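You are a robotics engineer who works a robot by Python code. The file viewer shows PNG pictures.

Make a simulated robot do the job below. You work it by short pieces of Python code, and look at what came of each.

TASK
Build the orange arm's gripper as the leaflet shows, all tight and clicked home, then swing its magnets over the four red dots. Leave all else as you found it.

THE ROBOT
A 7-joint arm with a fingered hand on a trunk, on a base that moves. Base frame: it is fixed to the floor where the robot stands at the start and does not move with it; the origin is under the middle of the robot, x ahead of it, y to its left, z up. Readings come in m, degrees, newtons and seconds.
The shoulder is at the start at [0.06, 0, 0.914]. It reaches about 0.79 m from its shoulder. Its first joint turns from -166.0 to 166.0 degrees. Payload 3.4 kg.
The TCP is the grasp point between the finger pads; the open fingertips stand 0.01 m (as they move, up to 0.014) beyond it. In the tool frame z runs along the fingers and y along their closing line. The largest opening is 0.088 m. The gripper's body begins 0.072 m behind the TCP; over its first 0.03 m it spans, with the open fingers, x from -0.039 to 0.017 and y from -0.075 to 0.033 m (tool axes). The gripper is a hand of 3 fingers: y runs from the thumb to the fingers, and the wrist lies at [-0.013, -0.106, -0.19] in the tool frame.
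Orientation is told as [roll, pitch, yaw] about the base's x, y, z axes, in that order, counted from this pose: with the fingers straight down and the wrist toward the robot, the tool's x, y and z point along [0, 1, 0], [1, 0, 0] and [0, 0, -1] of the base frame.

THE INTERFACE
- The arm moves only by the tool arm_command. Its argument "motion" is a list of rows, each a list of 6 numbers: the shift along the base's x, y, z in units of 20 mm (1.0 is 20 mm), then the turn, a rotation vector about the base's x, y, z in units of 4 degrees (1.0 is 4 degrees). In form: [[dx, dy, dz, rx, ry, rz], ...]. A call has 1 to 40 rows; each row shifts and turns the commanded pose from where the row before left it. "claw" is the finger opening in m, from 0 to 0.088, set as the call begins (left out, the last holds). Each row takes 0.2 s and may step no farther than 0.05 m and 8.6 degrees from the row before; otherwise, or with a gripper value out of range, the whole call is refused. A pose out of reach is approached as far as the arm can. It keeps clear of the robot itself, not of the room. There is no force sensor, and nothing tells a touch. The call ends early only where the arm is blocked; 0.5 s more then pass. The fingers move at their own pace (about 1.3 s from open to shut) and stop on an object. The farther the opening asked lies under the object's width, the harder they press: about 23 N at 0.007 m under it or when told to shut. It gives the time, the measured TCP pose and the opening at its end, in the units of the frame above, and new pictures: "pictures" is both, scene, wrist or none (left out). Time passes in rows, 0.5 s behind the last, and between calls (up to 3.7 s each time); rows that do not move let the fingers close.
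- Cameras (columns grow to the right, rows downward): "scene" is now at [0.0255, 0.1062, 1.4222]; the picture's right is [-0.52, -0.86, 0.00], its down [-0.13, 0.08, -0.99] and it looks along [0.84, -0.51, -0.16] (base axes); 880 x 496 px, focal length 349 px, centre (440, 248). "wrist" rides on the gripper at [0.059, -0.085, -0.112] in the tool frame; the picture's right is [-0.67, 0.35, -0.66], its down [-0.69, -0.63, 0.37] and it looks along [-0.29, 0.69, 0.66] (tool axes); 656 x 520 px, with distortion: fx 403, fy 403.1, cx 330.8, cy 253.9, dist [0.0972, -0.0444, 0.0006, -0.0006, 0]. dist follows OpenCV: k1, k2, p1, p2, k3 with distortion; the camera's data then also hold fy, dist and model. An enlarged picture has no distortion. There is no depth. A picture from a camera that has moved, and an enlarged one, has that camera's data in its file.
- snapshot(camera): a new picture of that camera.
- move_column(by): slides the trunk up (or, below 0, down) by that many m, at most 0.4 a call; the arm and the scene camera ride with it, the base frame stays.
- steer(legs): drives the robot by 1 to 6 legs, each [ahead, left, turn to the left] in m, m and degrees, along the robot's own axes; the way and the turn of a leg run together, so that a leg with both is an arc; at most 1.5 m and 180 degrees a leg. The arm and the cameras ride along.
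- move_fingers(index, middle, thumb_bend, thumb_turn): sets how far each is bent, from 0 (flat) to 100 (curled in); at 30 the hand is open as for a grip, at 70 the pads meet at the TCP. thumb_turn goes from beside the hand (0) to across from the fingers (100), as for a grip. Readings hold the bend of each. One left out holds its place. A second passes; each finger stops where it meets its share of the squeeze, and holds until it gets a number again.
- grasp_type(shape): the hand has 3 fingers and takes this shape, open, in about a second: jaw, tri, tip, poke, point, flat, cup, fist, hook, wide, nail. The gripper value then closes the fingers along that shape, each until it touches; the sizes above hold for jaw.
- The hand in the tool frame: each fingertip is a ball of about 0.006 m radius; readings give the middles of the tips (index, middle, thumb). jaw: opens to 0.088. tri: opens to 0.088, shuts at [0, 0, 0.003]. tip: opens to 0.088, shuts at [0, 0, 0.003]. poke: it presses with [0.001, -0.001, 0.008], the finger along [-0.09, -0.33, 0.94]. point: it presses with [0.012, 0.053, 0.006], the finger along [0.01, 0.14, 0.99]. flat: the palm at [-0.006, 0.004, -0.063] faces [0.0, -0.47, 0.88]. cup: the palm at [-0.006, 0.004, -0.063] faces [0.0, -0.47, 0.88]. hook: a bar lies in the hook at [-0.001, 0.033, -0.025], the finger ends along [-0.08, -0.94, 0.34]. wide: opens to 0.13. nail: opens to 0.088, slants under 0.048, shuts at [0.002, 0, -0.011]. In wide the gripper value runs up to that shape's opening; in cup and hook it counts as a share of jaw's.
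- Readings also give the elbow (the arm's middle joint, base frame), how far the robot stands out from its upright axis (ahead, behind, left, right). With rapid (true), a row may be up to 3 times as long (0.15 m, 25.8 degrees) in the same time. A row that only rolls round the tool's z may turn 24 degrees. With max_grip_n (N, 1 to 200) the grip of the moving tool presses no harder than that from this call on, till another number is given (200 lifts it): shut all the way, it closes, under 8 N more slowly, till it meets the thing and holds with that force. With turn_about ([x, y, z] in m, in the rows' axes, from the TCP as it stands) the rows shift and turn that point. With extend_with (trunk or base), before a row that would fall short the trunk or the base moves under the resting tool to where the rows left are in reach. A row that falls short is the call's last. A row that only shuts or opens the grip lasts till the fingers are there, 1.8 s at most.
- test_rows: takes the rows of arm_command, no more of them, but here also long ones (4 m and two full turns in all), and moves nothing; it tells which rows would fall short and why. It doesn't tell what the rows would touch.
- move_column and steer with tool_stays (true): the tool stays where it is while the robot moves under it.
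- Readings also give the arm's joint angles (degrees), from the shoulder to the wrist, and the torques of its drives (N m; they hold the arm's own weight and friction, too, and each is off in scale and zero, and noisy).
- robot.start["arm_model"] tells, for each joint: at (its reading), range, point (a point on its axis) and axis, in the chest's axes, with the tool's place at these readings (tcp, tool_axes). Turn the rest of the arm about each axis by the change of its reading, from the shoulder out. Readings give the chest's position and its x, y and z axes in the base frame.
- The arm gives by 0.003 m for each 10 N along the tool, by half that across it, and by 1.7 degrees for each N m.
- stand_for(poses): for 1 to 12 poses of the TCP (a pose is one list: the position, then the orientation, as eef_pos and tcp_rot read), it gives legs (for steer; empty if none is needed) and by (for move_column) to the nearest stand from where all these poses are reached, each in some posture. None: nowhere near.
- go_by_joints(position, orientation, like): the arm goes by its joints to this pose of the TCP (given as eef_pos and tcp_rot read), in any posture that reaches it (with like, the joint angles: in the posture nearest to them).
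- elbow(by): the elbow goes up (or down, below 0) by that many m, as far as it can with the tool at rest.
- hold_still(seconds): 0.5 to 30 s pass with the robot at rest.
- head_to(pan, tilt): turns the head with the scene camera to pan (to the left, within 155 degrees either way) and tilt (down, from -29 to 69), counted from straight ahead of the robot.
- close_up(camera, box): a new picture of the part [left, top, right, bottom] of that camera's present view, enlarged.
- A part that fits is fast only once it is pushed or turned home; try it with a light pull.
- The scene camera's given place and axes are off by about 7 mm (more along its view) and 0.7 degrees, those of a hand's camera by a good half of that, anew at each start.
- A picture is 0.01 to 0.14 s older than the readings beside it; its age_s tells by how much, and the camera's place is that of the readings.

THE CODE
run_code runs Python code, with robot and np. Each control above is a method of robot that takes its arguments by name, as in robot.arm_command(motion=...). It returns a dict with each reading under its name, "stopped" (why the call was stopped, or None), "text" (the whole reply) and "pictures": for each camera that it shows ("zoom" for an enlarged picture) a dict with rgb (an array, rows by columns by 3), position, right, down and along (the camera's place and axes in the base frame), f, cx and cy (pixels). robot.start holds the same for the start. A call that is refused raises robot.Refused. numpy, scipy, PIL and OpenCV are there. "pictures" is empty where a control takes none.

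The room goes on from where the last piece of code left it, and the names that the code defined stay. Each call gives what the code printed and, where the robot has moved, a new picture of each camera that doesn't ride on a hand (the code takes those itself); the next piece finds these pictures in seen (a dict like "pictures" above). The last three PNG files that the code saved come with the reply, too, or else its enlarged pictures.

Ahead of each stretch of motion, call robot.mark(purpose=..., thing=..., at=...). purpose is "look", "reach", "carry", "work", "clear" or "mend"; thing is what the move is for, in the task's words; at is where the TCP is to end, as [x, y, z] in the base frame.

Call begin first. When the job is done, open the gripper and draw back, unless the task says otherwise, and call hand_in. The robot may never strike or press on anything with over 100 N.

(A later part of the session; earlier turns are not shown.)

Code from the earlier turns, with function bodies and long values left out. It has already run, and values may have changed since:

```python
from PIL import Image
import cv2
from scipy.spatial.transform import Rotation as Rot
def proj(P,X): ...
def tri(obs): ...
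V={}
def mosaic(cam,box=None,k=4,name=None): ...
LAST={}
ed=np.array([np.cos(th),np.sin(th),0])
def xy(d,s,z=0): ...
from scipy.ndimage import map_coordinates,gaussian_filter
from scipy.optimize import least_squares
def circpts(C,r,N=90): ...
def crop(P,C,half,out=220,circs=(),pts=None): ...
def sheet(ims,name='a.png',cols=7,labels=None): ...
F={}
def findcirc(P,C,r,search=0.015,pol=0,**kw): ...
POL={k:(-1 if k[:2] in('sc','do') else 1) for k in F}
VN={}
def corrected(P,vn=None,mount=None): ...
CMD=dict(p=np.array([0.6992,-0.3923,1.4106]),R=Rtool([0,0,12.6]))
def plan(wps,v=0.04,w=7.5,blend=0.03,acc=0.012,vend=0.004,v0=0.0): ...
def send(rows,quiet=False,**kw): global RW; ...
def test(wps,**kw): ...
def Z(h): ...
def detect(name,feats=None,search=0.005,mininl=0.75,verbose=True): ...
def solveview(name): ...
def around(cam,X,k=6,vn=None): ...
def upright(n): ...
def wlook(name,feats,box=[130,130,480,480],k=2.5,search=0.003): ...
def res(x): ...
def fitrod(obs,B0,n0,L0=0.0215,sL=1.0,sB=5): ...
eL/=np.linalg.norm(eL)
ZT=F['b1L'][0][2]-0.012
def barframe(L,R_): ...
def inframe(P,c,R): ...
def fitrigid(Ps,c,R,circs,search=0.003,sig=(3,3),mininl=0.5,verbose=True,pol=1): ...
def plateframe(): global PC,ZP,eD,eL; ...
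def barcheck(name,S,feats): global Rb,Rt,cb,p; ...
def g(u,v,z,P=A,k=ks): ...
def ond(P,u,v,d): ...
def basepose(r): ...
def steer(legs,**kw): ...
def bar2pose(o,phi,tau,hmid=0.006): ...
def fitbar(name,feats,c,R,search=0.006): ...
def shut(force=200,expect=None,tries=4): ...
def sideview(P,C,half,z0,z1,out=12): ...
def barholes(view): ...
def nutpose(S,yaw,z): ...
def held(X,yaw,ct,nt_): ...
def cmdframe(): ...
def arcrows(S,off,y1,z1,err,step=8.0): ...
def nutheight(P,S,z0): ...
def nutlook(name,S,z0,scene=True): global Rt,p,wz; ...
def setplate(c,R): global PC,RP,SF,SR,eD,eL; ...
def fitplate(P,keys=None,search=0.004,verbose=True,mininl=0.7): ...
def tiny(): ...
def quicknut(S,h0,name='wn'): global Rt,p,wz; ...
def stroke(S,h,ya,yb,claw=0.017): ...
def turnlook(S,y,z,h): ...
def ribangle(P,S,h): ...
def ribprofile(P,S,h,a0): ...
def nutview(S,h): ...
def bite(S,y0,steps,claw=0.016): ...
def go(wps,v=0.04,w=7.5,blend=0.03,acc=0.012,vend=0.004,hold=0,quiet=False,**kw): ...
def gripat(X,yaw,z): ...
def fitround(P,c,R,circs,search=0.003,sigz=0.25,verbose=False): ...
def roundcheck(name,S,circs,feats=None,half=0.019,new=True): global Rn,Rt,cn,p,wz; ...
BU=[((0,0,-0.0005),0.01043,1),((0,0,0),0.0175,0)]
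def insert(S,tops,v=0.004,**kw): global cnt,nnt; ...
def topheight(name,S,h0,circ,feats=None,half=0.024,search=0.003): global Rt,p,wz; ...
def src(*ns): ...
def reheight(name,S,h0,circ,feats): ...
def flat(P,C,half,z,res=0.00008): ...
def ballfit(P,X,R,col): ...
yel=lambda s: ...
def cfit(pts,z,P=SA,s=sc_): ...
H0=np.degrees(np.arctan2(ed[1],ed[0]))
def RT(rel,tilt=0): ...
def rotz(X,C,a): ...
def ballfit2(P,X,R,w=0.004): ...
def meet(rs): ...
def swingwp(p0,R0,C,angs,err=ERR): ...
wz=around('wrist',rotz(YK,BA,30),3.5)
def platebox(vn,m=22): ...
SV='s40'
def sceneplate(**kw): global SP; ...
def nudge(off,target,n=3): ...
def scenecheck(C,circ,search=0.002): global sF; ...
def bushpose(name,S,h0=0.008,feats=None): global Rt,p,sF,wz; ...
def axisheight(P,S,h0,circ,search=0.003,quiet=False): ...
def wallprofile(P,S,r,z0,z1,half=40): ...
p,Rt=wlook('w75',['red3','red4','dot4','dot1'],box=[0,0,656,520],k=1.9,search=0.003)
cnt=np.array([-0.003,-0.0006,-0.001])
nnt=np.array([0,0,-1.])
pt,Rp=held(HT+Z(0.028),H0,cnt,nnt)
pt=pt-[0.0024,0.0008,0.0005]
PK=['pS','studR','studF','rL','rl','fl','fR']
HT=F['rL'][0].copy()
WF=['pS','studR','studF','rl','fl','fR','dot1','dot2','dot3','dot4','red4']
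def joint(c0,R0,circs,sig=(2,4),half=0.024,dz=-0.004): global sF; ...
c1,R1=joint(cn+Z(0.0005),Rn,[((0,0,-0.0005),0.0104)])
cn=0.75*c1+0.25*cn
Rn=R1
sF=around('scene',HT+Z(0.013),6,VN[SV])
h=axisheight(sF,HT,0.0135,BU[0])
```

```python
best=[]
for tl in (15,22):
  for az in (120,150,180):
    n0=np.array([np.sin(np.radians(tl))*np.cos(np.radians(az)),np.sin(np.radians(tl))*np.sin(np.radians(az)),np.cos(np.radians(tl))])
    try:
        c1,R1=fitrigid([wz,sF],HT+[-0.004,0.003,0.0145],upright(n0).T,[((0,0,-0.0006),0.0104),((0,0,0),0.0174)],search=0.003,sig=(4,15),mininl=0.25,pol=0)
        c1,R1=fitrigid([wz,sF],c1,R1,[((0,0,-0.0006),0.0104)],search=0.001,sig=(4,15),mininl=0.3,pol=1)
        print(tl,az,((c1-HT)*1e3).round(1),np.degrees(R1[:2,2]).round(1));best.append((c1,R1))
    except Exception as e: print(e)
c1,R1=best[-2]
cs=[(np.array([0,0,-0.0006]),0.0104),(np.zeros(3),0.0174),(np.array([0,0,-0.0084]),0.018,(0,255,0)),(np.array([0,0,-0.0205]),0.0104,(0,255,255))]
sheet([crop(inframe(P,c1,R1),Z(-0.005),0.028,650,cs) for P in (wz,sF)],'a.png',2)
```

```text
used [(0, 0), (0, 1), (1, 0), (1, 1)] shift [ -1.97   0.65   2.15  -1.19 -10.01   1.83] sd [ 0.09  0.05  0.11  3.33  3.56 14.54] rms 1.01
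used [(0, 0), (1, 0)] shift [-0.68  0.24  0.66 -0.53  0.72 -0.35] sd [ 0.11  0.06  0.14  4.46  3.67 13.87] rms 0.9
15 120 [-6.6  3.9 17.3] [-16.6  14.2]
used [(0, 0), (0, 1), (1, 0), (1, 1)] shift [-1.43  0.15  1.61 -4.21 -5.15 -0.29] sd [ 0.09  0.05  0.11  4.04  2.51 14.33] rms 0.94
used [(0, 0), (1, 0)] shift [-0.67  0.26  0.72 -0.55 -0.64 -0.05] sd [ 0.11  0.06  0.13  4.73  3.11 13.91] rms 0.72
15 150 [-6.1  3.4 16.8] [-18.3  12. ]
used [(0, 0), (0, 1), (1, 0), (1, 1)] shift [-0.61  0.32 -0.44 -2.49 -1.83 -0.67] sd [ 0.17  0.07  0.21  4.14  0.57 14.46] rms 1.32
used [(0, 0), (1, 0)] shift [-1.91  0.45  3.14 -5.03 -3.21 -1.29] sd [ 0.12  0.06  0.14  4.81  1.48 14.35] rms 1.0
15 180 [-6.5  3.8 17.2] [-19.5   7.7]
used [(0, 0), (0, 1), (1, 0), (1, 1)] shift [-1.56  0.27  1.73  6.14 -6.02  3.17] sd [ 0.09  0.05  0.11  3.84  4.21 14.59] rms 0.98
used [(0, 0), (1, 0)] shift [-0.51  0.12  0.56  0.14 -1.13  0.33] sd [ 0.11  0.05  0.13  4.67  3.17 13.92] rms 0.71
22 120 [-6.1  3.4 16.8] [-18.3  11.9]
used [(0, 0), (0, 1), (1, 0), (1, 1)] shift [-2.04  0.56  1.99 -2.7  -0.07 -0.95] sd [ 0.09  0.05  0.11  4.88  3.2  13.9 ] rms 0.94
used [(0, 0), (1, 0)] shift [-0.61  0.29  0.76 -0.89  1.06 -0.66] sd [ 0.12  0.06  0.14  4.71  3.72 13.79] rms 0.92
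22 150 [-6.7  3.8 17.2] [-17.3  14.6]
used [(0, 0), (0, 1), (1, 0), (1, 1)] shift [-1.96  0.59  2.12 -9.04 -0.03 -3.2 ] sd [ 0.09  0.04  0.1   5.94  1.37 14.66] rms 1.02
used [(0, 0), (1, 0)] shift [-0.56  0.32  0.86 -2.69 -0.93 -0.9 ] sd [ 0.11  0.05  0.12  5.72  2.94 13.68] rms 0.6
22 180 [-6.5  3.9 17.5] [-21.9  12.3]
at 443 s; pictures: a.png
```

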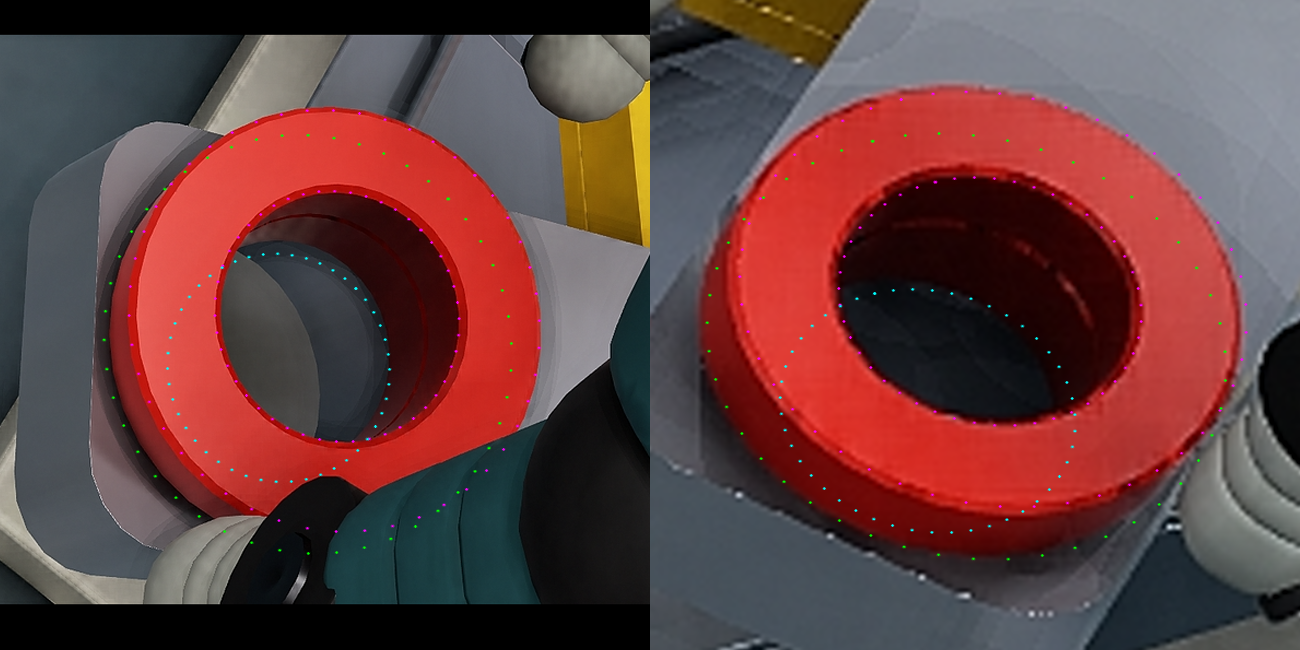

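```python
n1=np.radians([-21,14.]);n1=np.r_[n1,np.sqrt(1-n1@n1)];c1=HT+[-0.0064,0.0037,0.0172]
Rg=upright(n1).T@RT(0);cg=np.array([-0.003,-0.0006,-0.001]);pg=c1-Rg@cg
for nm,t in (('thumb open',[0,-0.033,0.003]),('thumb shut',[0,-0.022,0.003]),('nail open',[0,-0.038,0.011]),('nail shut',[0,-0.027,0.011]),('index',[0.005,0.019,0.003]),('middle',[-0.009,0.02,0.003]),('index open',[0.005,0.032,0.003]),('cam',[0.059,-0.085,-0.112])):
    X=pg+Rg@np.array(t)-HT;print(nm,(np.array([X@eL,X@eD,X[2]])*1e3).round(1))
ER=np.array([0.0023,0.0015,0.0])
test([(pg-ER+n1*0.015,Rg),(pg-ER,Rg)],v=0.016,acc=0.008,blend=0.008)
```

```text
thumb open [ 21.6 -27.8   2.8]
thumb shut [ 16.9 -18.5   6.2]
nail open [ 20.3 -31.2  -5.9]
nail shut [ 15.6 -21.9  -2.6]
index [ 3.3 19.  17. ]
middle [-8.3 12.6 21.8]
index open [-2.2 30.1 21. ]
cam [140.  -53.9  71.4]
6 every row is in reach
fingertips at the last pose, as now bent (base frame): [[0.841, -0.544, 1.032], [0.845, -0.557, 1.037], [0.782, -0.566, 1.014]]
at 443 s; pictures: scene
```

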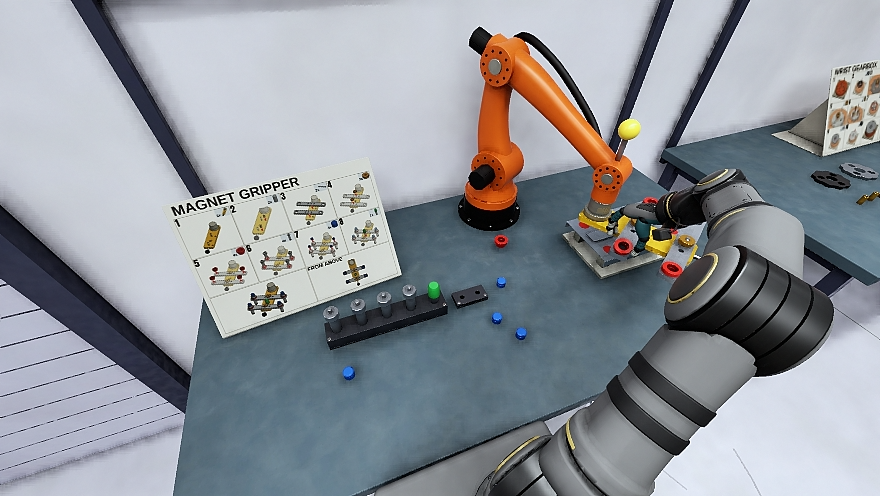

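```python
Rg=upright(n1).T@RT(25);pg=c1-Rg@cg
for nm,t in (('thumb shut',[0,-0.022,0.003]),('nail shut',[0,-0.027,0.011]),('middle open',[-0.009,0.033,0.003])):
    X=pg+Rg@np.array(t)-HT;print(nm,(np.array([X@eL,X@eD,X[2]])*1e3).round(1))
robot.mark(purpose='mend',thing='third red bush (cocked in its hole)',at=[float(x) for x in pg-ER])
go([(pg-ER+n1*0.012,Rg),(pg-ER,Rg)],v=0.03,w=6,acc=0.01,blend=0.006)
p,Rt=wlook('w78',WF,box=[0,0,656,520],k=1.9,search=0.003)
wz=around('wrist',c1,4.2,VN.get('w78'))
c2,R2=fitrigid([wz],c1,upright(n1).T,[((0,0,-0.0006),0.0104)],search=0.003,sig=(0.7,4),mininl=0.3)
print((Rt.T@(c2-p)*1e3).round(1),np.degrees(Rt.T@R2[:,2]).round(1),np.degrees(R2[:2,2]))
cs=[(np.array([0,0,-0.0006]),0.0104),(np.zeros(3),0.0174),(np.array([0,0,-0.0084]),0.018,(0,255,0))]
Image.fromarray(np.hstack([cv2.resize(V['w78']['rgb'],(630,500),interpolation=cv2.INTER_AREA),crop(inframe(wz,c2,R2),Z(-0.005),0.028,500,cs)])).save('a.png')
```

```text
thumb shut [  9.2 -22.6   9.3]
nail shut [  6.  -26.7   1.5]
middle open [-1.8 30.8 20.8]
t 445.4 cmd [ 0.8085 -0.5582  1.0268] [-24.9  -8.1  39.5] | eef-cmd [2.2 2.2 0. ] cam-cmd [1.9 0.9 0.1] [ 0.07 -0.25 -0.31] gap 0.054 bend [46.0, 46.0, 45.0, 99.0]
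   q [99.3, 35.1, 44.6, 91.2, 32.6, 43.4, -119.3] tq [0.32, -8.53, 2.31, -5.07, 0.33, 0.01, 0.27] trunk 0.023 tips [[4.9, 32.1, 3.3], [-8.8, 32.9, 2.7], [0.6, -33.9, 2.9]]
w78 noise [ 0.35  0.95  0.15  0.01 -0.01  0.05] res {'dot4': 0.03, 'red4': 0.02}
w78 true-cmd [2.28 1.97 0.3 ] [ 0.08 -0.25 -0.26]
used [(0, 0)] shift [-0.3  -0.56 -0.14  0.92  0.74  0.17] sd [0.61 0.08 0.26 1.47 0.98 3.64] rms 0.49
[-3.4 -1.5 -0.4] [ -1.3   0.1 -57.3] [-20.3753  13.1059]
at 445 s; pictures: scene, a.png
```

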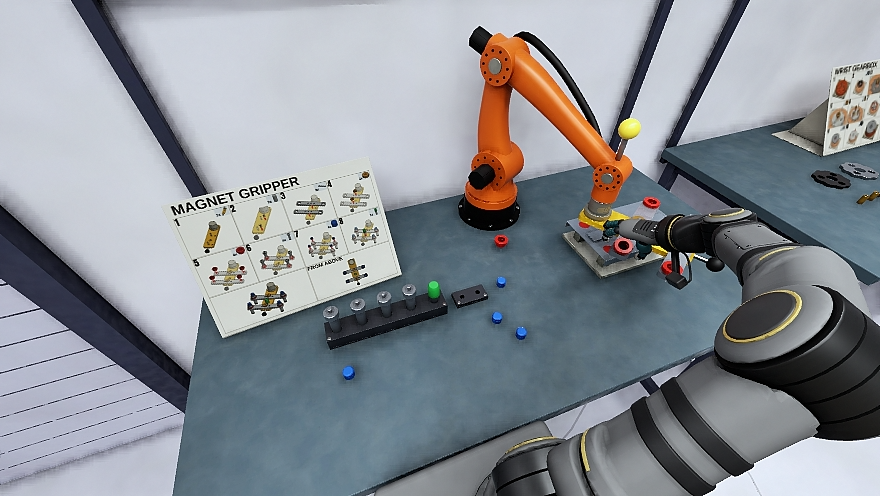

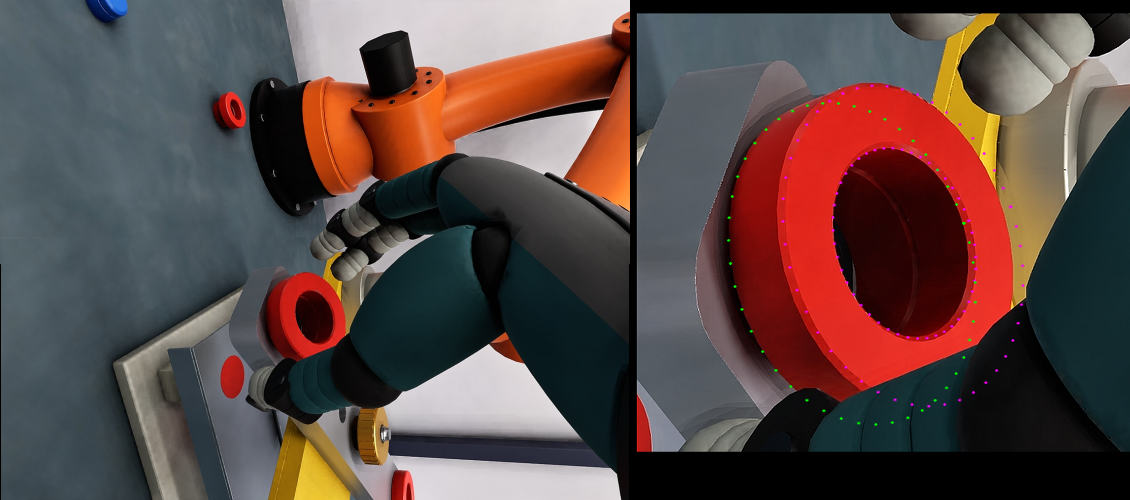

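```python
sF=around('scene',c1,6,VN[SV])
def multi(Ps,c0,n0,circs,rng=(0,),it=4,sig=(3,15)):
    c,R=c0,upright(n0).T
    for i in range(it): c,R=fitrigid(Ps,c,R,circs,search=0.002 if i==0 else 0.0006,sig=sig,mininl=0.2,pol=0,verbose=(i==it-1))
    return c,R
for f_ in (0.3,0.6,1.0):
    n0=np.r_[n1[:2]*f_,0];n0[2]=np.sqrt(1-n0@n0)
    c2,R2=multi([wz,sF],HT+(c1-HT-Z(0.009))*f_+Z(0.009),n0,[((0,0,-0.0006),0.0104)])
    print(f_,((c2-HT)*1e3).round(1),np.degrees(R2[:2,2]).round(1))
sheet([crop(inframe(P,c2,R2),Z(-0.005),0.028,650,cs) for P in (wz,sF)],'a.png',2)
```

```text
used [(0, 0), (1, 0)] shift [-0.13  0.09  0.11 -0.43  0.31 -0.05] sd [ 0.11  0.04  0.06  1.29  0.38 14.95] rms 0.95
0.3 [-4.9  2.5 13. ] [-4.5  1.4]
used [(0, 0), (1, 0)] shift [ 0.01  0.   -0.   -0.01 -0.01  0.01] sd [ 0.09  0.02  0.04  4.86  2.98 13.88] rms 0.64
0.6 [-5.1  3.  16. ] [-18.6  11.4]
used [(0, 0), (1, 0)] shift [-0.   -0.   -0.    0.03 -0.02 -0.03] sd [ 0.09  0.02  0.04  4.85  2.99 13.88] rms 0.64
1.0 [-5.1  3.  16. ] [-18.5  11.4]
at 445 s; pictures: a.png
```

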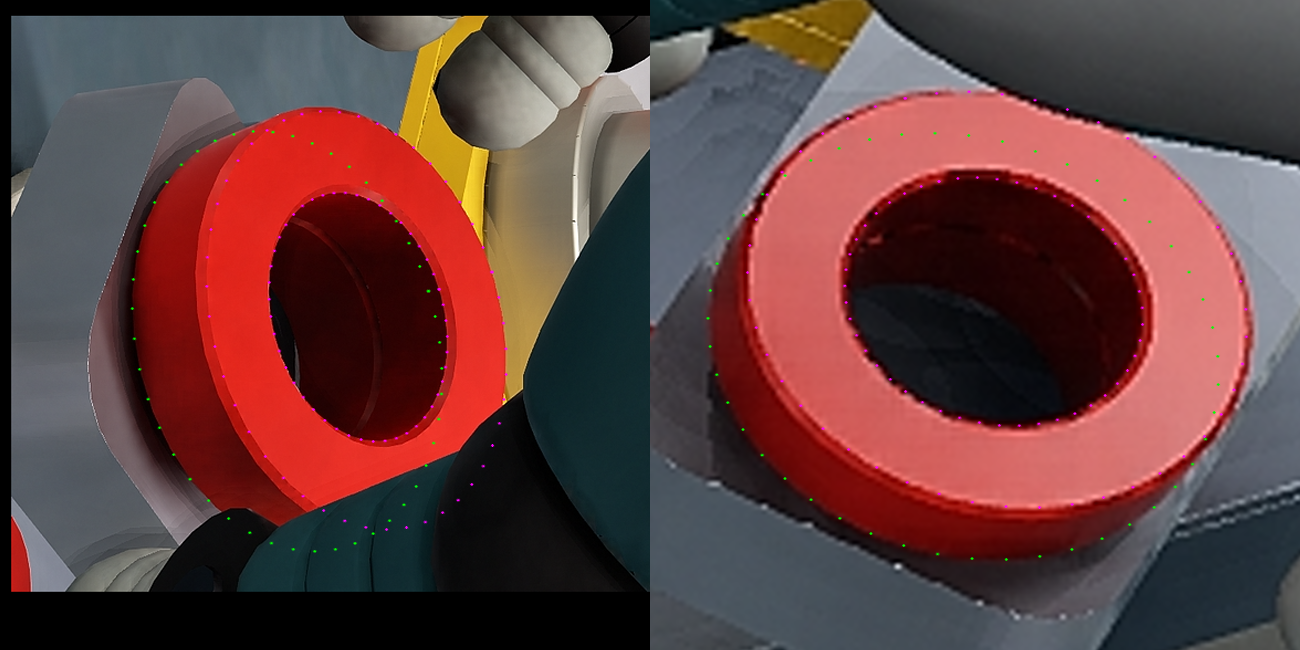

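```python
off=Rt.T@(c2-p);print(off*1e3,np.degrees(Rt.T@R2[:,2]))
dR=Rot.align_vectors([R2[:,2]],[-Rt[:,2]])[0].as_matrix();Rg=dR@CMD['R']
pg=c2-dR@Rt@np.array([-0.003,-0.001,-0.0012])-(p-CMD['p'])
rows=plan([(pg,Rg)],v=0.01,w=3,acc=0.006,vend=0.006);print(len(rows))
send(rows+[[0.]*6]*2,claw=0.025)
p,Rt=wlook('w79',WF,box=[0,0,656,520],k=1.9,search=0.003)
wz=around('wrist',c2,4.2,VN.get('w79'));sF=around('scene',c2,6,VN[SV])
c3,R3=multi([wz,sF],c2,R2[:,2],[((0,0,-0.0006),0.0104)])
print(((c3-HT)*1e3).round(1),np.degrees(R3[:2,2]).round(1),'in tool',(Rt.T@(c3-p)*1e3).round(1),'bottom',((c3-0.021*R3[:,2]-HT)*1e3).round(2))
sheet([crop(inframe(P,c3,R3),Z(-0.005),0.028,500,cs) for P in (wz,sF)],'a.png',2)
```

```text
[-3.9351 -0.5422  1.1378] [ -4.025    0.5958 -57.1511]
3
t 447.0 cmd [ 0.8101 -0.5591  1.0253] [-20.9  -7.6  39.3] | eef-cmd [ 2.5  1.6 -1.5] cam-cmd [2.3 2.  0.2] [ 0.06 -0.17 -0.22] gap 0.0271 bend [59.0, 57.0, 56.0, 100.0]
   q [95.3, 36.7, 41.3, 86.4, 29.3, 47.9, -113.4] tq [1.06, -9.82, 2.54, -5.21, 0.32, -0.19, 0.2] trunk 0.023 tips [[5.5, 17.8, 2.8], [-10.4, 19.8, 3.1], [0.5, -20.6, 2.4]]
w79 noise [ 0.11 -0.18 -0.33  0.03 -0.02  0.01] res {'studR': 0.09, 'rl': 0.06, 'dot4': 0.11, 'red4': 0.04}
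w79 true-cmd [ 2.43  1.84 -0.1 ] [ 0.08 -0.19 -0.21]
used [(0, 0), (1, 0)] shift [ 0.   -0.   -0.    0.    0.01 -0.05] sd [ 0.11  0.04  0.05  4.44  2.68 14.08] rms 0.96
[-4.3  2.2 16.1] [-16.9  10.2] in tool [-4.  -0.8 -1.4] bottom [ 1.89 -1.53 -3.59]
at 447 s; pictures: scene, a.png
```

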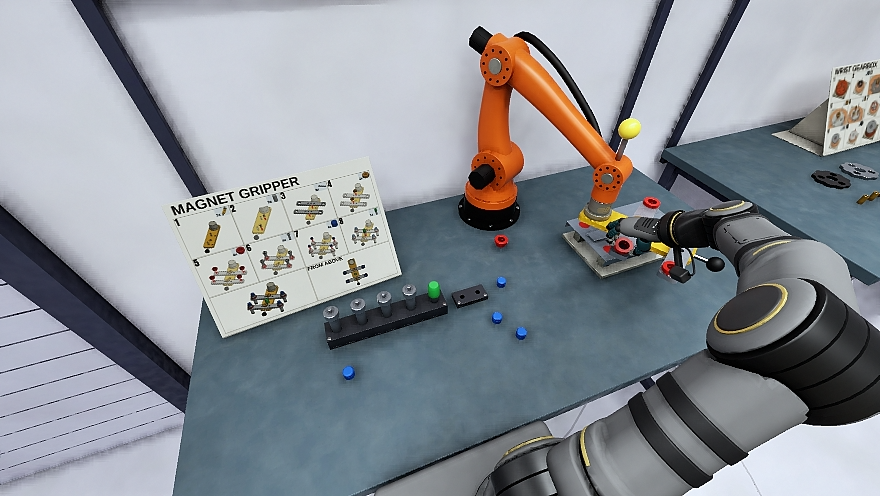

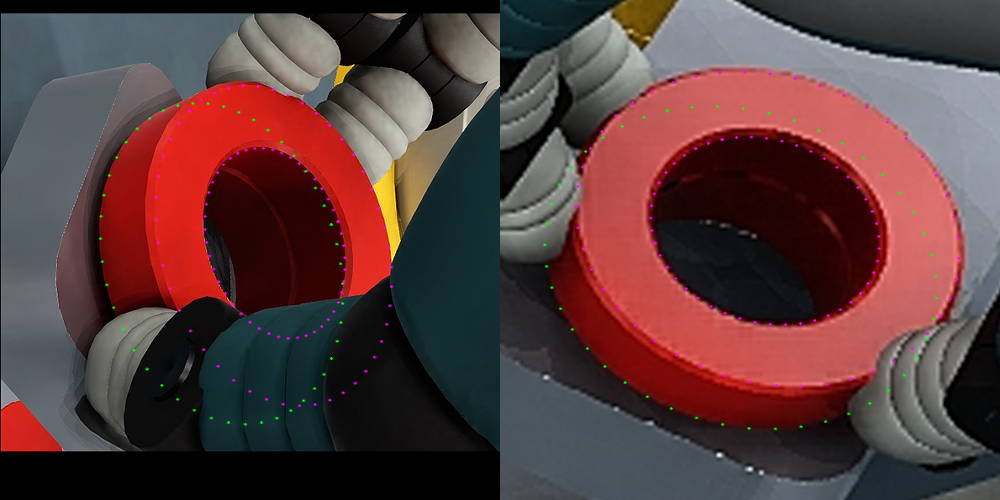

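```python
sceneplate(keys=['pS','studR','studF','rl','fl','fR'],mininl=0.6);print(((F['rL'][0]-HT)*1e3).round(2))
def rockin(c,R,L,hole,stages,az=None,**kw):
    "stages: (tilt deg, x0 mm away from the lean, z0 mm) of the part's bottom centre"
    n=R[:,2];u=-np.r_[n[:2],0];u/=np.linalg.norm(u);B=c-L*n;bt=CMD['R'].T@(B-CMD['p']);wps=[]
    for th,x0,z0 in stages:
        m=Z(np.cos(np.radians(th)))-u*np.sin(np.radians(th));Rc=Rot.align_vectors([m],[n])[0].as_matrix()@CMD['R']
        wps.append((hole+u*x0*1e-3+Z(z0*1e-3)-Rc@bt,Rc))
    return go(wps,**kw)
B_=c3-0.021*R3[:,2];u_=-R3[:,2]*[1,1,0];u_/=np.linalg.norm(u_)
hole=0.5*(np.r_[(B_-0.0018*u_)[:2],HT[2]]+F['rL'][0]);print((hole-HT)*1e3)
robot.mark(purpose='mend',thing='third red bush (righting it in its hole)',at=[float(x) for x in HT+Z(0.0115)])
rockin(c3,R3,0.021,hole,[(15,0.4,-1.3),(8,-0.1,-1.3),(3,-0.2,-2.8),(0,0,-5),(0,0,-8.3)],v=0.003,w=2.5,acc=0.002,vend=0.002,blend=0.001)
HT=F['rL'][0].copy()
p,Rt=wlook('w80',WF,box=[0,0,656,520],k=1.9,search=0.003)
wz=around('wrist',HT+Z(0.012),4.2,VN.get('w80'));sF=around('scene',HT+Z(0.012),6,VN[SV])
c3,R3=multi([wz,sF],HT+Z(0.0127),Z(1.),[((0,0,-0.0006),0.0104)])
print(((c3-HT)*1e3).round(1),np.degrees(R3[:2,2]).round(1),'in tool',(Rt.T@(c3-p)*1e3).round(1),'bottom',((c3-0.021*R3[:,2]-HT)*1e3).round(2))
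sheet([crop(inframe(P,c3,R3),Z(-0.005),0.028,500,cs) for P in (wz,sF)],'a.png',2)
```

```text
plate: too few []
[0. 0. 0.]
[ 0.1753 -0.298   0.    ]
t 449.4 cmd [ 0.814  -0.5613  1.0233] [-1.9 -0.5 37.9] | eef-cmd [ 2.4  2.5 -0. ] cam-cmd [ 2.8  0.8 -0. ] [ 0.17 -0.36 -0.12] gap 0.0271 bend [59.0, 57.0, 56.0, 100.0]
   q [78.6, 48.0, 30.0, 59.1, 16.4, 71.6, -89.0] tq [1.04, -12.17, 2.18, -4.76, 0.48, -0.22, 0.13] trunk 0.023 tips [[5.5, 17.8, 2.8], [-9.9, 19.8, 3.7], [0.0, -21.2, 2.2]]
w80 noise [ 0.01  0.94 -0.71  0.    0.04  0.02] res {'studR': 0.04, 'rl': 0.07, 'red4': 0.05}
w80 true-cmd [ 2.7   1.81 -0.79] [ 0.17 -0.32 -0.1 ]
used [(0, 0), (1, 0)] shift [-0.    0.    0.   -0.02  0.   -0.04] sd [ 0.07  0.03  0.07  0.19  0.21 15.  ] rms 0.53
[ 0.1 -0.6 12.2] [ 0.4 -0.1] in tool [-3.9 -1.3 -1.2] bottom [-0.01 -0.53 -8.81]
at 449 s; pictures: scene, a.png
```

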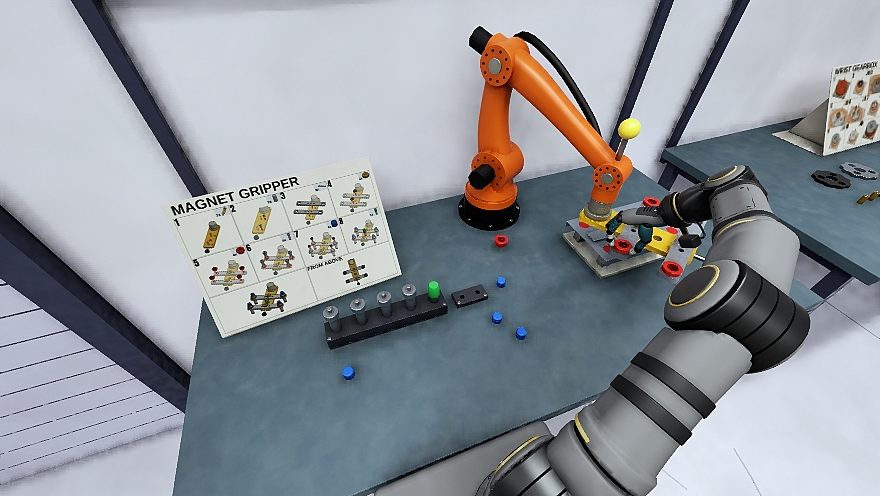

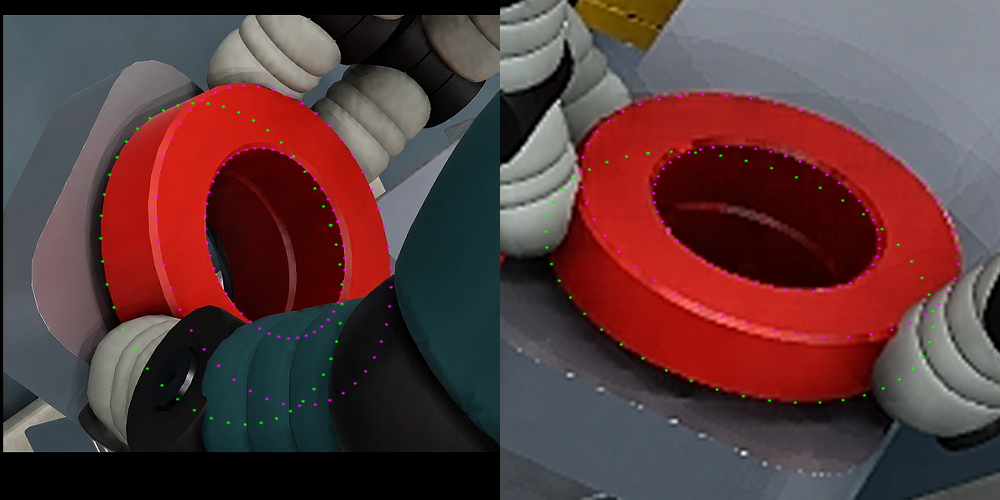

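```python
pg,Rg=gripat(F['red4'][0],H0-25,ZT+0.0193);pg=pg-np.array([0.0022,0.0013,0.0003])-Rg@np.array([-0.0007,-0.0002,0])
robot.mark(purpose='reach',thing='fourth red bush',at=[float(x) for x in pg])
wps=[CMD['p']+Z(0.035),(xy(0.215,0.80,1.055),RT(5)),(xy(0.37,0.745,0.985),RT(-22)),(pg+Z(0.045)-0.004*ed,Rg),(pg,Rg)]
rows=[[0.]*6]*2+plan(wps,v=0.04,blend=0.02,vend=0.003)
t=robot.test_rows(motion=rows)['text'];print(len(rows),t)
if t.startswith('every row'):
    send(rows,claw=0.054)
    p,Rt=wlook('w81',['red4','dot4','dot1'],box=[0,0,656,520],k=1.9,search=0.003)
    print(Rt.T@(F['red4'][0]+Z(0.0005)-p)*1e3)
    sceneplate(keys=['pS','studR','studF','rl','fl','fR'],mininl=0.6)
    for k in('rR','fL','rL'): axisheight(SP,F[k][0],0.009,BU[0])
    sheet([cv2.resize(V['w81']['rgb'],(630,500),interpolation=cv2.INTER_AREA),cv2.resize(SP['rgb'],(630,500),interpolation=cv2.INTER_AREA)],'a.png',2)
```

```text
17 every row is in reach
fingertips at the last pose, as now bent (base frame): [[1.04, -0.366, 0.875], [1.038, -0.381, 0.874], [1.0, -0.362, 0.876]]
t 454.9 cmd [ 1.0189 -0.3686  0.8787] [  0.    0.  -12.3] | eef-cmd [3.5 0.8 0.7] cam-cmd [2.3 1.6 0.7] [-0.16 -0.03  0.02] gap 0.0544 bend [45.0, 45.0, 45.0, 100.0]
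   q [26.8, 59.1, 1.0, 61.4, 0.3, 22.5, -1.9] tq [0.71, -14.18, 0.05, -5.21, 0.06, -0.55, 0.17] trunk 0.023 tips [[5.2, 32.2, 4.8], [-10.3, 33.2, 2.4], [0.4, -33.7, 2.8]]
w81 noise [-0.47 -0.49  0.04 -0.01  0.01 -0.01] res {'red4': 0.01}
w81 true-cmd [1.76 1.05 0.76] [-0.17 -0.02  0.01]
[-2.6634 -0.4184 -0.3129]
plate moved [ 0.26 -0.21  0.05] total [ 105.7 -204.1] 30.31 {'pS': 0.05, 'studR': 0.07, 'studF': 0.08, 'rl': 0.04, 'fl': 0.04, 'fR': 0.06}
top 9.22 side 0.26 r 10.26 inl 1.0
top 9.32 side 0.18 r 10.3 inl 1.0
top 9.3 side 0.16 r 10.29 inl 1.0
at 455 s; pictures: scene, a.png
```

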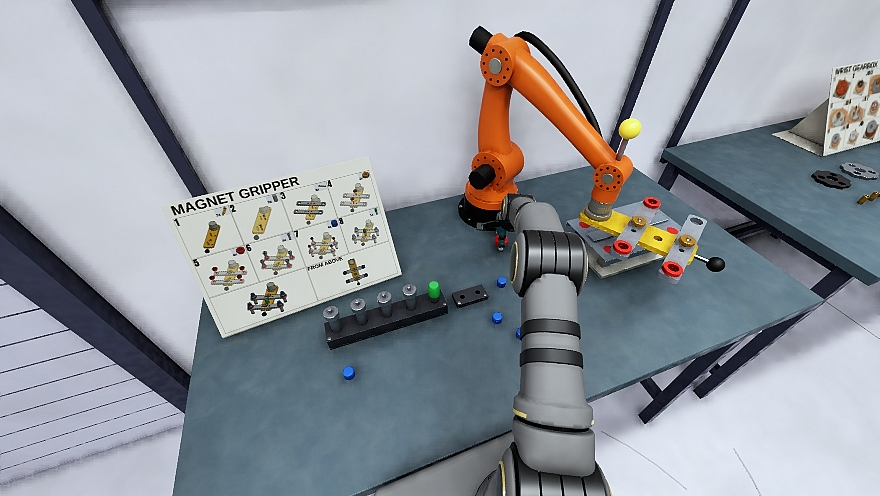

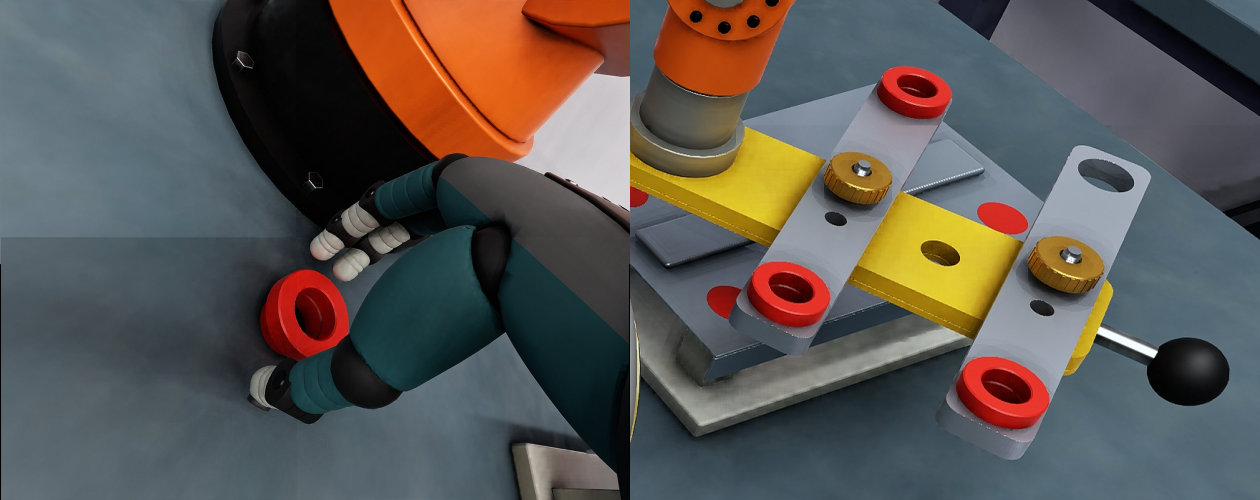

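```python
V['sP1']=SP
send(nudge(Rt.T@(F['red4'][0]+Z(0.0005)-p),[-0.003,-0.0006,-0.001],3),claw=0.025)
if LAST['finger_gap']>0.0315: send([[0.]*6]*2)
robot.mark(purpose='carry',thing='fourth red bush',at=[float(x) for x in F['fR'][0]+Z(0.011)])
go([CMD['p']+Z(0.04)-0.003*ed,xy(0.36,0.75,1.0),(xy(0.21,0.80,1.085),RT(-10)),(xy(0.205,0.90,1.085),RT(-10))],v=0.04,blend=0.03)
r=steer([[-0.004,-0.21,0]])
print(r['text'][:600])
```

```text
t 456.7 cmd [ 1.0192 -0.3683  0.8781] [  0.    0.  -12.3] | eef-cmd [3.1 0.5 1. ] cam-cmd [1.2 0.9 0. ] [-0.1   0.05  0.07] gap 0.0282 bend [60.0, 57.0, 56.0, 100.0]
   q [26.7, 59.2, 1.0, 61.4, 0.3, 22.4, -1.9] tq [0.68, -13.78, 0.14, -5.44, 0.01, -0.49, 0.18] trunk 0.023 tips [[5.2, 17.9, 3.5], [-8.9, 21.3, 4.0], [0.3, -21.2, 2.1]]
t 460.7 cmd [ 0.8103 -0.5629  1.085 ] [-0.  -0.   2.7] | eef-cmd [1.9 1.1 0.3] cam-cmd [ 0.9  0.8 -0.7] [-0.1  -0.08 -0.09] gap 0.0275 bend [60.0, 57.0, 57.0, 100.0]
   q [71.4, 27.7, 14.3, 75.5, 25.9, 55.2, -60.9] tq [0.37, -10.15, 0.63, -5.64, 0.33, -0.3, 0.22] trunk 0.023 tips [[4.9, 17.5, 2.9], [-10.5, 20.6, 2.5], [0.3, -21.2, 2.1]]
base [ 0.386  -0.4511 12.5   ] [-0.1844  0.6976 12.5   ] cmd [ 0.8549 -0.7665  1.085 ] eef [0.854, -0.7674, 1.0842] [0.0, -0.2, 2.7] 463.1
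time_s: 463.1
eef_pos: [0.854, -0.7674, 1.0842]
tcp_rot: [0.0, -0.2, 2.7]
finger_gap: 0.028
shape: jaw
bend: [60.0, 57.0, 57.0, 100.0]
fingertips: [[0.0049, 0.0175, 0.0029], [-0.0095, 0.0213, 0.0029], [0.0003, -0.0212, 0.0021]]
joint angles: [71.4, 27.5, 14.3, 75.8, 26.0, 55.1, -61.0]
joint torques: [0.59, -10.58, 0.72, -5.59, 0.34, -0.29, 0.2]
elbow: [0.5319, -0.5621, 1.3097]
trunk travel left (down, up): [-0.566, 0.024]
robot x, y, heading: [0.386, -0.4511, 12.5]
stands out: [0.437, 0.274, 0.281, 0.457]
chest position: [0.3885, -0.4535, 1.0921]
chest axes: [[0.9759, 0.2184, 0.0005], [-0.2184
at 463 s; pictures: scene
```

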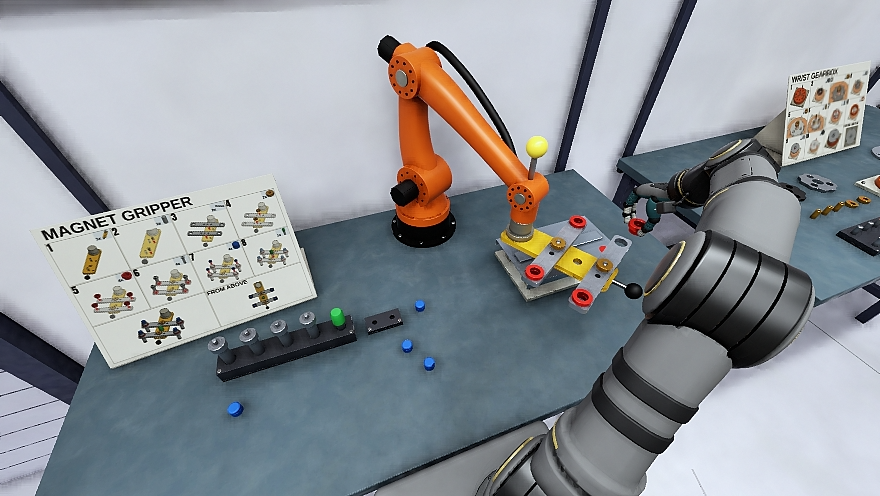

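```python
V['s82']=corrected(mosaic('scene',[195,200,660,425],6),VN['s40'])
detect('s82',['sc1','sc2','sc3','sc4','dot1','dot2','dot3','dot4','pS','studR','studF','rl','fl','fR'],0.005,mininl=0.6)
solveview('s82');SV='s82';SC=V['s82']
def twoview(Ps,C,r,pol=0,search=0.002):
    obs=[];rs=[]
    for P in Ps:
        o=findcirc(P,C,r,search,pol=pol,rtol=0.08)
        if o and o['inl']>0.5: obs.append((P,*o['uv']));rs.append((round(o['r']*1e3,2),round(o['inl'],2)))
    if len(obs)<2: return None
    X,e=tri(obs);return X,np.round(np.array(e)*1e3,2),rs
for k in ('pS','studR','studF','rl','fl','fR'):
    o=twoview([V['sP1'],SC],F[k][0],F[k][1],POL[k]);print(k,o and (((o[0]-F[k][0])*1e3).round(2),o[1],o[2]))
for k in ('rR','rL','fL'):
    o=twoview([V['sP1'],SC],F[k][0]+Z(0.0086),0.0104,1);print(k,o and (((o[0]-F[k][0])*1e3).round(2),o[1],o[2]))
tiny()
```

```text
s82 [('sc1', [-0.0, -0.0]), ('sc2', [-0.0, -0.0]), ('sc3', [0.0, -0.1]), ('sc4', [0.0, -0.0]), ('pS', [0.0, -0.0]), ('studR', [0.1, -0.1]), ('rl', [0.0, -0.1]), ('fl', [0.0, -0.1]), ('fR', [0.0, -0.0])]
s82 noise [ 0.24  0.13 -0.11  0.01 -0.   -0.01] res {'sc1': 0.03, 'sc2': 0.06, 'sc3': 0.05, 'sc4': 0.04, 'pS': 0.03, 'studR': 0.07, 'rl': 0.05, 'fl': 0.02, 'fR': 0.03}
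pS (array([ 0.03,  0.  , -0.04]), array([0.01, 0.01]), [(np.float64(9.3), np.float64(1.0)), (np.float64(9.35), np.float64(1.0))])
studR (array([ 0.09, -0.02, -0.  ]), array([0.01, 0.01]), [(np.float64(2.94), np.float64(1.0)), (np.float64(2.94), np.float64(1.0))])
studF (array([ 0.08, -0.07, -0.  ]), array([0.02, 0.02]), [(np.float64(2.94), np.float64(1.0)), (np.float64(2.95), np.float64(1.0))])
rl (array([ 0.01, -0.06, -0.02]), array([0.01, 0.01]), [(np.float64(5.32), np.float64(1.0)), (np.float64(5.33), np.float64(1.0))])
fl (array([-0.01, -0.03, -0.02]), array([0.01, 0.01]), [(np.float64(5.31), np.float64(1.0)), (np.float64(5.33), np.float64(1.0))])
fR (array([ 0.03, -0.01, -0.05]), array([0., 0.]), [(np.float64(13.29), np.float64(1.0)), (np.float64(13.32), np.float64(1.0))])
rR (array([ 0.12, -0.47,  8.48]), array([0.01, 0.01]), [(np.float64(10.26), np.float64(1.0)), (np.float64(10.27), np.float64(1.0))])
rL (array([ 0.1 , -0.3 ,  8.59]), array([0.01, 0.01]), [(np.float64(10.29), np.float64(1.0)), (np.float64(10.35), np.float64(1.0))])
fL (array([ 0.42, -0.25,  8.47]), array([0., 0.]), [(np.float64(10.3), np.float64(1.0)), (np.float64(10.33), np.float64(1.0))])
at 463 s; pictures: t.png
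```

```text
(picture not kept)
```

```python
WF=['pS','studR','studF','rl','fl','rr','fr','dot1','dot2','dot3','dot4']
p,Rt=wlook('w83',WF+['fR'],box=[0,0,656,520],k=1.9,search=0.004)
cnt=np.array([-0.003,-0.0006,-0.0012]);nnt=np.array([0,0,-1.])
HT=F['fR'][0].copy()
roundcheck('w83',HT,BU,new=False,half=0.028)
BU9=[((0,0,-0.0006),0.0104,1),((0,0,0),0.0174,0)]
insert(HT,[0.045,0.0255],v=0.02) if False else None
cc,nc=cmdframe();R1=upright(Rn[:,2])@CMD['R'];cnt=Rt.T@(cn-p);nnt=Rt.T@Rn[:,2]
go([(HT+Z(0.045)-R1@cc,R1),(HT+Z(0.0255)-R1@cc,R1)],v=0.02,acc=0.008,vend=0.003,blend=0.008)
roundcheck('w84',HT+Z(0.0255),BU9,feats=WF,half=0.028)
X=scenecheck(cn,BU9[0])
```

```text
w83 noise [-0.38 -0.28 -0.86 -0.01 -0.01  0.01] res {'pS': 0.03, 'studR': 0.1, 'studF': 0.06, 'rr': 0.07, 'fr': 0.03, 'dot2': 0.07, 'fR': 0.02}
w83 true-cmd [-0.9  -1.48 -0.57] [-0.04 -0.1  -0.07]
fit inl [] rms 0.0 to target [-24.62   2.62  74.  ] tilt [-0.1   0.04] in tool [-7.88  0.07 -1.2 ]
t 464.5 cmd [ 0.8796 -0.7691  1.0365] [0.  0.1 2.7] | eef-cmd [ 0.7 -1.5 -0.8] cam-cmd [-1.3 -1.2 -0.6] [-0.05 -0.18 -0.03] gap 0.0282 bend [60.0, 56.0, 57.0, 100.0]
   q [69.0, 34.2, 14.4, 74.9, 25.6, 49.0, -61.9] tq [1.06, -11.11, 0.98, -5.41, 0.39, -0.33, 0.13] trunk 0.024 tips [[4.9, 17.5, 2.9], [-9.5, 21.3, 2.9], [0.3, -21.2, 2.1]]
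w84 noise [ 0.83 -0.18 -0.5   0.01 -0.02 -0.01] res {'studR': 0.06, 'rr': 0.09, 'fr': 0.01, 'dot2': 0.02}
w84 true-cmd [-0.39 -1.34 -1.05] [-0.04 -0.21 -0.04]
fit inl [np.float64(0.67), np.float64(0.41)] rms 0.21 to target [ 0.54  0.27 -0.45] tilt [ 1.25 -2.27] in tool [-7.74  0.11 -1.23]
scene: on plane [ 0.58 -0.75  0.  ] inl 0.55 meet [-1.69  1.24  2.16]
at 464 s; pictures: scene, a.png
```

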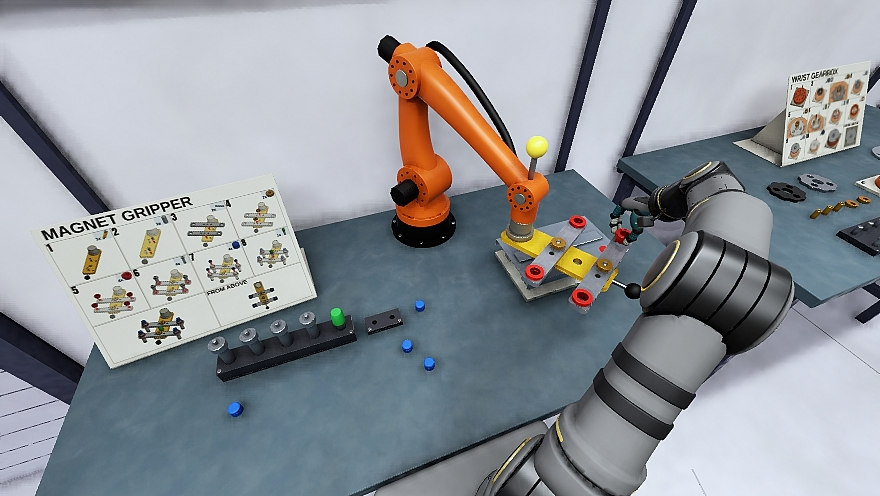

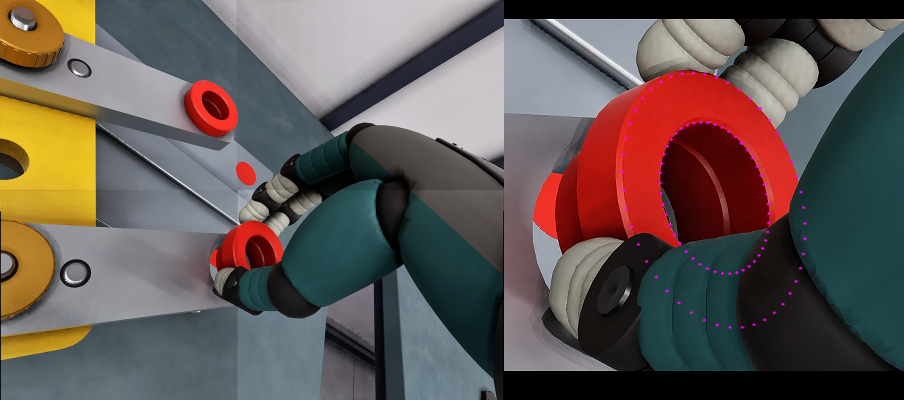

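```python
class Turned:
    "a turned part: closed (r,z) outline in mm, z up, origin at its reference face"
    def __init__(s,poly,col=None):
        s.poly=np.array(poly,float);s.col=col;s.z0=s.poly[:,1].min()-1;K=20
        s.M=np.zeros((int((s.poly[:,1].max()-s.z0+1)*K),int((s.poly[:,0].max()+1)*K)),np.uint8)
        cv2.fillPoly(s.M,[np.round(np.c_[s.poly[:,0]*K,(s.poly[:,1]-s.z0)*K]).astype(np.int32)],1)
        s.M=cv2.erode(s.M,np.ones((4,4),np.uint8),borderType=cv2.BORDER_REPLICATE);s.K=K
    def inside(s,X):
        i=((X[...,2]-s.z0)*s.K).astype(int);j=(np.hypot(X[...,0],X[...,1])*s.K).astype(int)
        ok=(i>=0)&(i<s.M.shape[0])&(j<s.M.shape[1]);out=np.zeros(ok.shape,bool);out[ok]=s.M[i[ok],j[ok]]>0;return out
    def edges(s,cam,step=1.0):
        "visible edge points (mm), tangents, and whether each is part of the outline"
        X=[];T=[];az=np.arctan2(cam[1],cam[0]);h=np.hypot(*cam[:2]);n=len(s.poly)
        for i,(r,z) in enumerate(s.poly):
            if r<0.5: continue
            a=np.linspace(0,2*np.pi,max(12,int(2*np.pi*r/step)),endpoint=False)
            X.append(np.c_[r*np.cos(a),r*np.sin(a),0*a+z]);T.append(np.c_[-np.sin(a),np.cos(a),0*a])
            r2,z2=s.poly[(i+1)%n]
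            if abs(r2-r)<1e-6 and abs(z2-z)>2 and h>r:
                zz=np.arange(min(z,z2)+0.7,max(z,z2)-0.5,step)
                for sg in (1,-1):
                    b=az+sg*np.arccos(r/h);X.append(np.c_[0*zz+r*np.cos(b),0*zz+r*np.sin(b),zz]);T.append(np.tile([0,0,1.],(len(zz),1)))
        X=np.vstack(X);T=np.vstack(T);D=cam-X;D/=np.linalg.norm(D,axis=1)[:,None];t=np.r_[np.arange(0.3,5,0.25),np.arange(5,130,0.8)]
        vis=~s.inside(X[:,None]+D[:,None]*t[None,:,None]).any(1);X,T,D=X[vis],T[vis],D[vis]
        N=np.cross(T,D);N/=np.linalg.norm(N,axis=1)[:,None]+1e-9;tt=np.r_[-t[::-1],0,t]
        hp=s.inside((X+0.3*N)[:,None]+D[:,None]*tt[None,:,None]).any(1);hm=s.inside((X-0.3*N)[:,None]+D[:,None]*tt[None,:,None]).any(1)
        N[hp&~hm]*=-1
        return X*1e-3,N,hp^hm
def fitturned(Ps,c,R,T,ws=(1.5,0.6,0.25),sig=(2,2,2,5),masks=None,verbose=True,zmin=None,c00=None,ret=False):
    c0,R0_=(c if c00 is None else c00).copy(),R.copy();x=np.r_[(c-c0)*1e3,0,0]
    def un(x): return c0+x[:3]*1e-3,Rot.from_rotvec(np.radians([x[3],x[4],0])).as_matrix()@R0_
    G=[gaussian_filter(P['rgb'].astype(np.float32),(0.9,0.9,0)) for P in Ps]
    for it,w in enumerate(ws):
        c,R=un(x);E=[]
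        for iv,(P,img) in enumerate(zip(Ps,G)):
            X,N,out=T.edges(R.T@(P['position']-c)*1e3);ppm=P['f']/np.linalg.norm(c-P['position'])*1e-3
            use=out|((w<=0.3)&(ppm>6))
            if zmin is not None: use&=X[:,2]>zmin
            X,N,out=X[use],N[use],out[use];Xw=c+X@R.T;q=proj(P,Xw);nr=proj(P,Xw+1e-4*N@R.T)-q;nr/=np.linalg.norm(nr,axis=1)[:,None]
            wp=max(w*ppm,2.0);s_=np.arange(-wp-1,wp+1.01,0.25);qq=q[:,None]+nr[:,None]*s_[None,:,None]
            I=np.stack([map_coordinates(img[...,k],[qq[...,1],qq[...,0]],order=1,mode='nearest') for k in range(3)],-1)
            g_=np.linalg.norm(I[:,4:]-I[:,:-4],axis=-1);ss=s_[2:-2];k=g_.argmax(1);e=q+nr*ss[k][:,None];H,W=img.shape[:2]
            ok=(k>0)&(k<len(ss)-1)&(g_.max(1)>3)&(q[:,0]>4)&(q[:,1]>4)&(q[:,0]<W-4)&(q[:,1]<H-4)
            if T.col is not None:
                smp=lambda u:np.stack([map_coordinates(img[...,j],[u[:,1],u[:,0]],order=1,mode='nearest') for j in range(3)],-1)
                ok&=T.col(smp(e-3*nr))&(T.col(smp(e+3*nr))!=out)
            if masks is not None and masks[iv] is not None: ok&=masks[iv](P,Xw)
            E.append((P,X[ok],nr[ok],e[ok],ppm,len(X)))
        def res(x,split=False):
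            c,R=un(x);o=[((proj(P,c+X@R.T)-e)*nr).sum(1)/max(0.06*ppm,0.45) for P,X,nr,e,ppm,_ in E]
            if split: return o
            return np.concatenate([u/np.sqrt(1+(u/(1.5+3*w))**2)/np.sqrt(3) for u in o]+[x[:3]/sig[:3],x[3:]/sig[3]])
        o=least_squares(res,x+1e-3);x=o.x
    sd=np.sqrt(np.diag(np.linalg.inv(o.jac.T@o.jac)));c,R=un(x)
    if verbose: print('pts',[(int((np.abs(u)<2).sum()),len(u),e[5]) for u,e in zip(res(x,True),E)],'sd',sd.round(2))
    return (c,R,E) if ret else (c,R)
def cropT(P,c,R,T,C,half,out=500,others=()):
    im=crop(P,C,half,out);c2=proj(P,C)[0];h=P['f']*half/np.linalg.norm(C-P['position']);s=out/(2*h)
    X,N,o=T.edges(R.T@(P['position']-c)*1e3,step=half*60)
    for (u,v),oo in zip((proj(P,c+X@R.T)-(c2-h))*s,o): cv2.circle(im,(int(u*16),int(v*16)),14,(0,255,0) if oo else (255,255,0),-1,cv2.LINE_AA,4)
    for cc,r in others:
        for u,v in (proj(P,circpts(cc,r,48))-(c2-h))*s: cv2.circle(im,(int(u*16),int(v*16)),14,(255,0,255),-1,cv2.LINE_AA,4)
    return im
isred=lambda a:(a[...,0]>1.7*a[...,1]+8)
TB=Turned([(11,0),(17.4,0),(18,-.6),(18,-8.4),(17.4,-9),(13,-9),(13,-20.4),(12.4,-21),(11,-21),(10.4,-20.4),(10.4,-.6)],isred)
sF=around('scene',cn,6,VN[SV])
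for Ps in ([wz],[sF],[wz,sF]):
    c1,R1=fitturned(Ps,cn,Rn,TB)
    print(((c1-HT)*1e3).round(2),np.degrees(R1[:2,2]).round(1),'bottom',((c1-0.021*R1[:,2]-HT)*1e3).round(2),'in tool',(Rt.T@(c1-p)*1e3).round(1))
sheet([cropT(P,c1,R1,TB,c1-Z(0.011),0.028,700,[(HT,0.01335)]) for P in (wz,sF)],'a.png',2)
```

```text
pts [(167, 200, 463)] sd [0.2  0.1  0.22 0.13 0.13]
[ 0.5   0.34 25.12] [ 1.3 -2.2] bottom [0.02 1.14 4.14] in tool [-7.7  0.1 -1.3]
pts [(99, 121, 202)] sd [1.13 1.   1.19 0.47 0.44]
[ 2.08 -1.18 24.68] [ 4.5 -3.3] bottom [0.43 0.05 3.78] in tool [-9.3  1.6 -0.9]
pts [(197, 214, 467), (76, 113, 195)] sd [0.1  0.06 0.12 0.12 0.11]
[-0.09  0.61 25.74] [ 1.4 -2.3] bottom [-0.62  1.47  4.77] in tool [-7.4 -0.5 -1.9]
at 464 s; pictures: a.png
```

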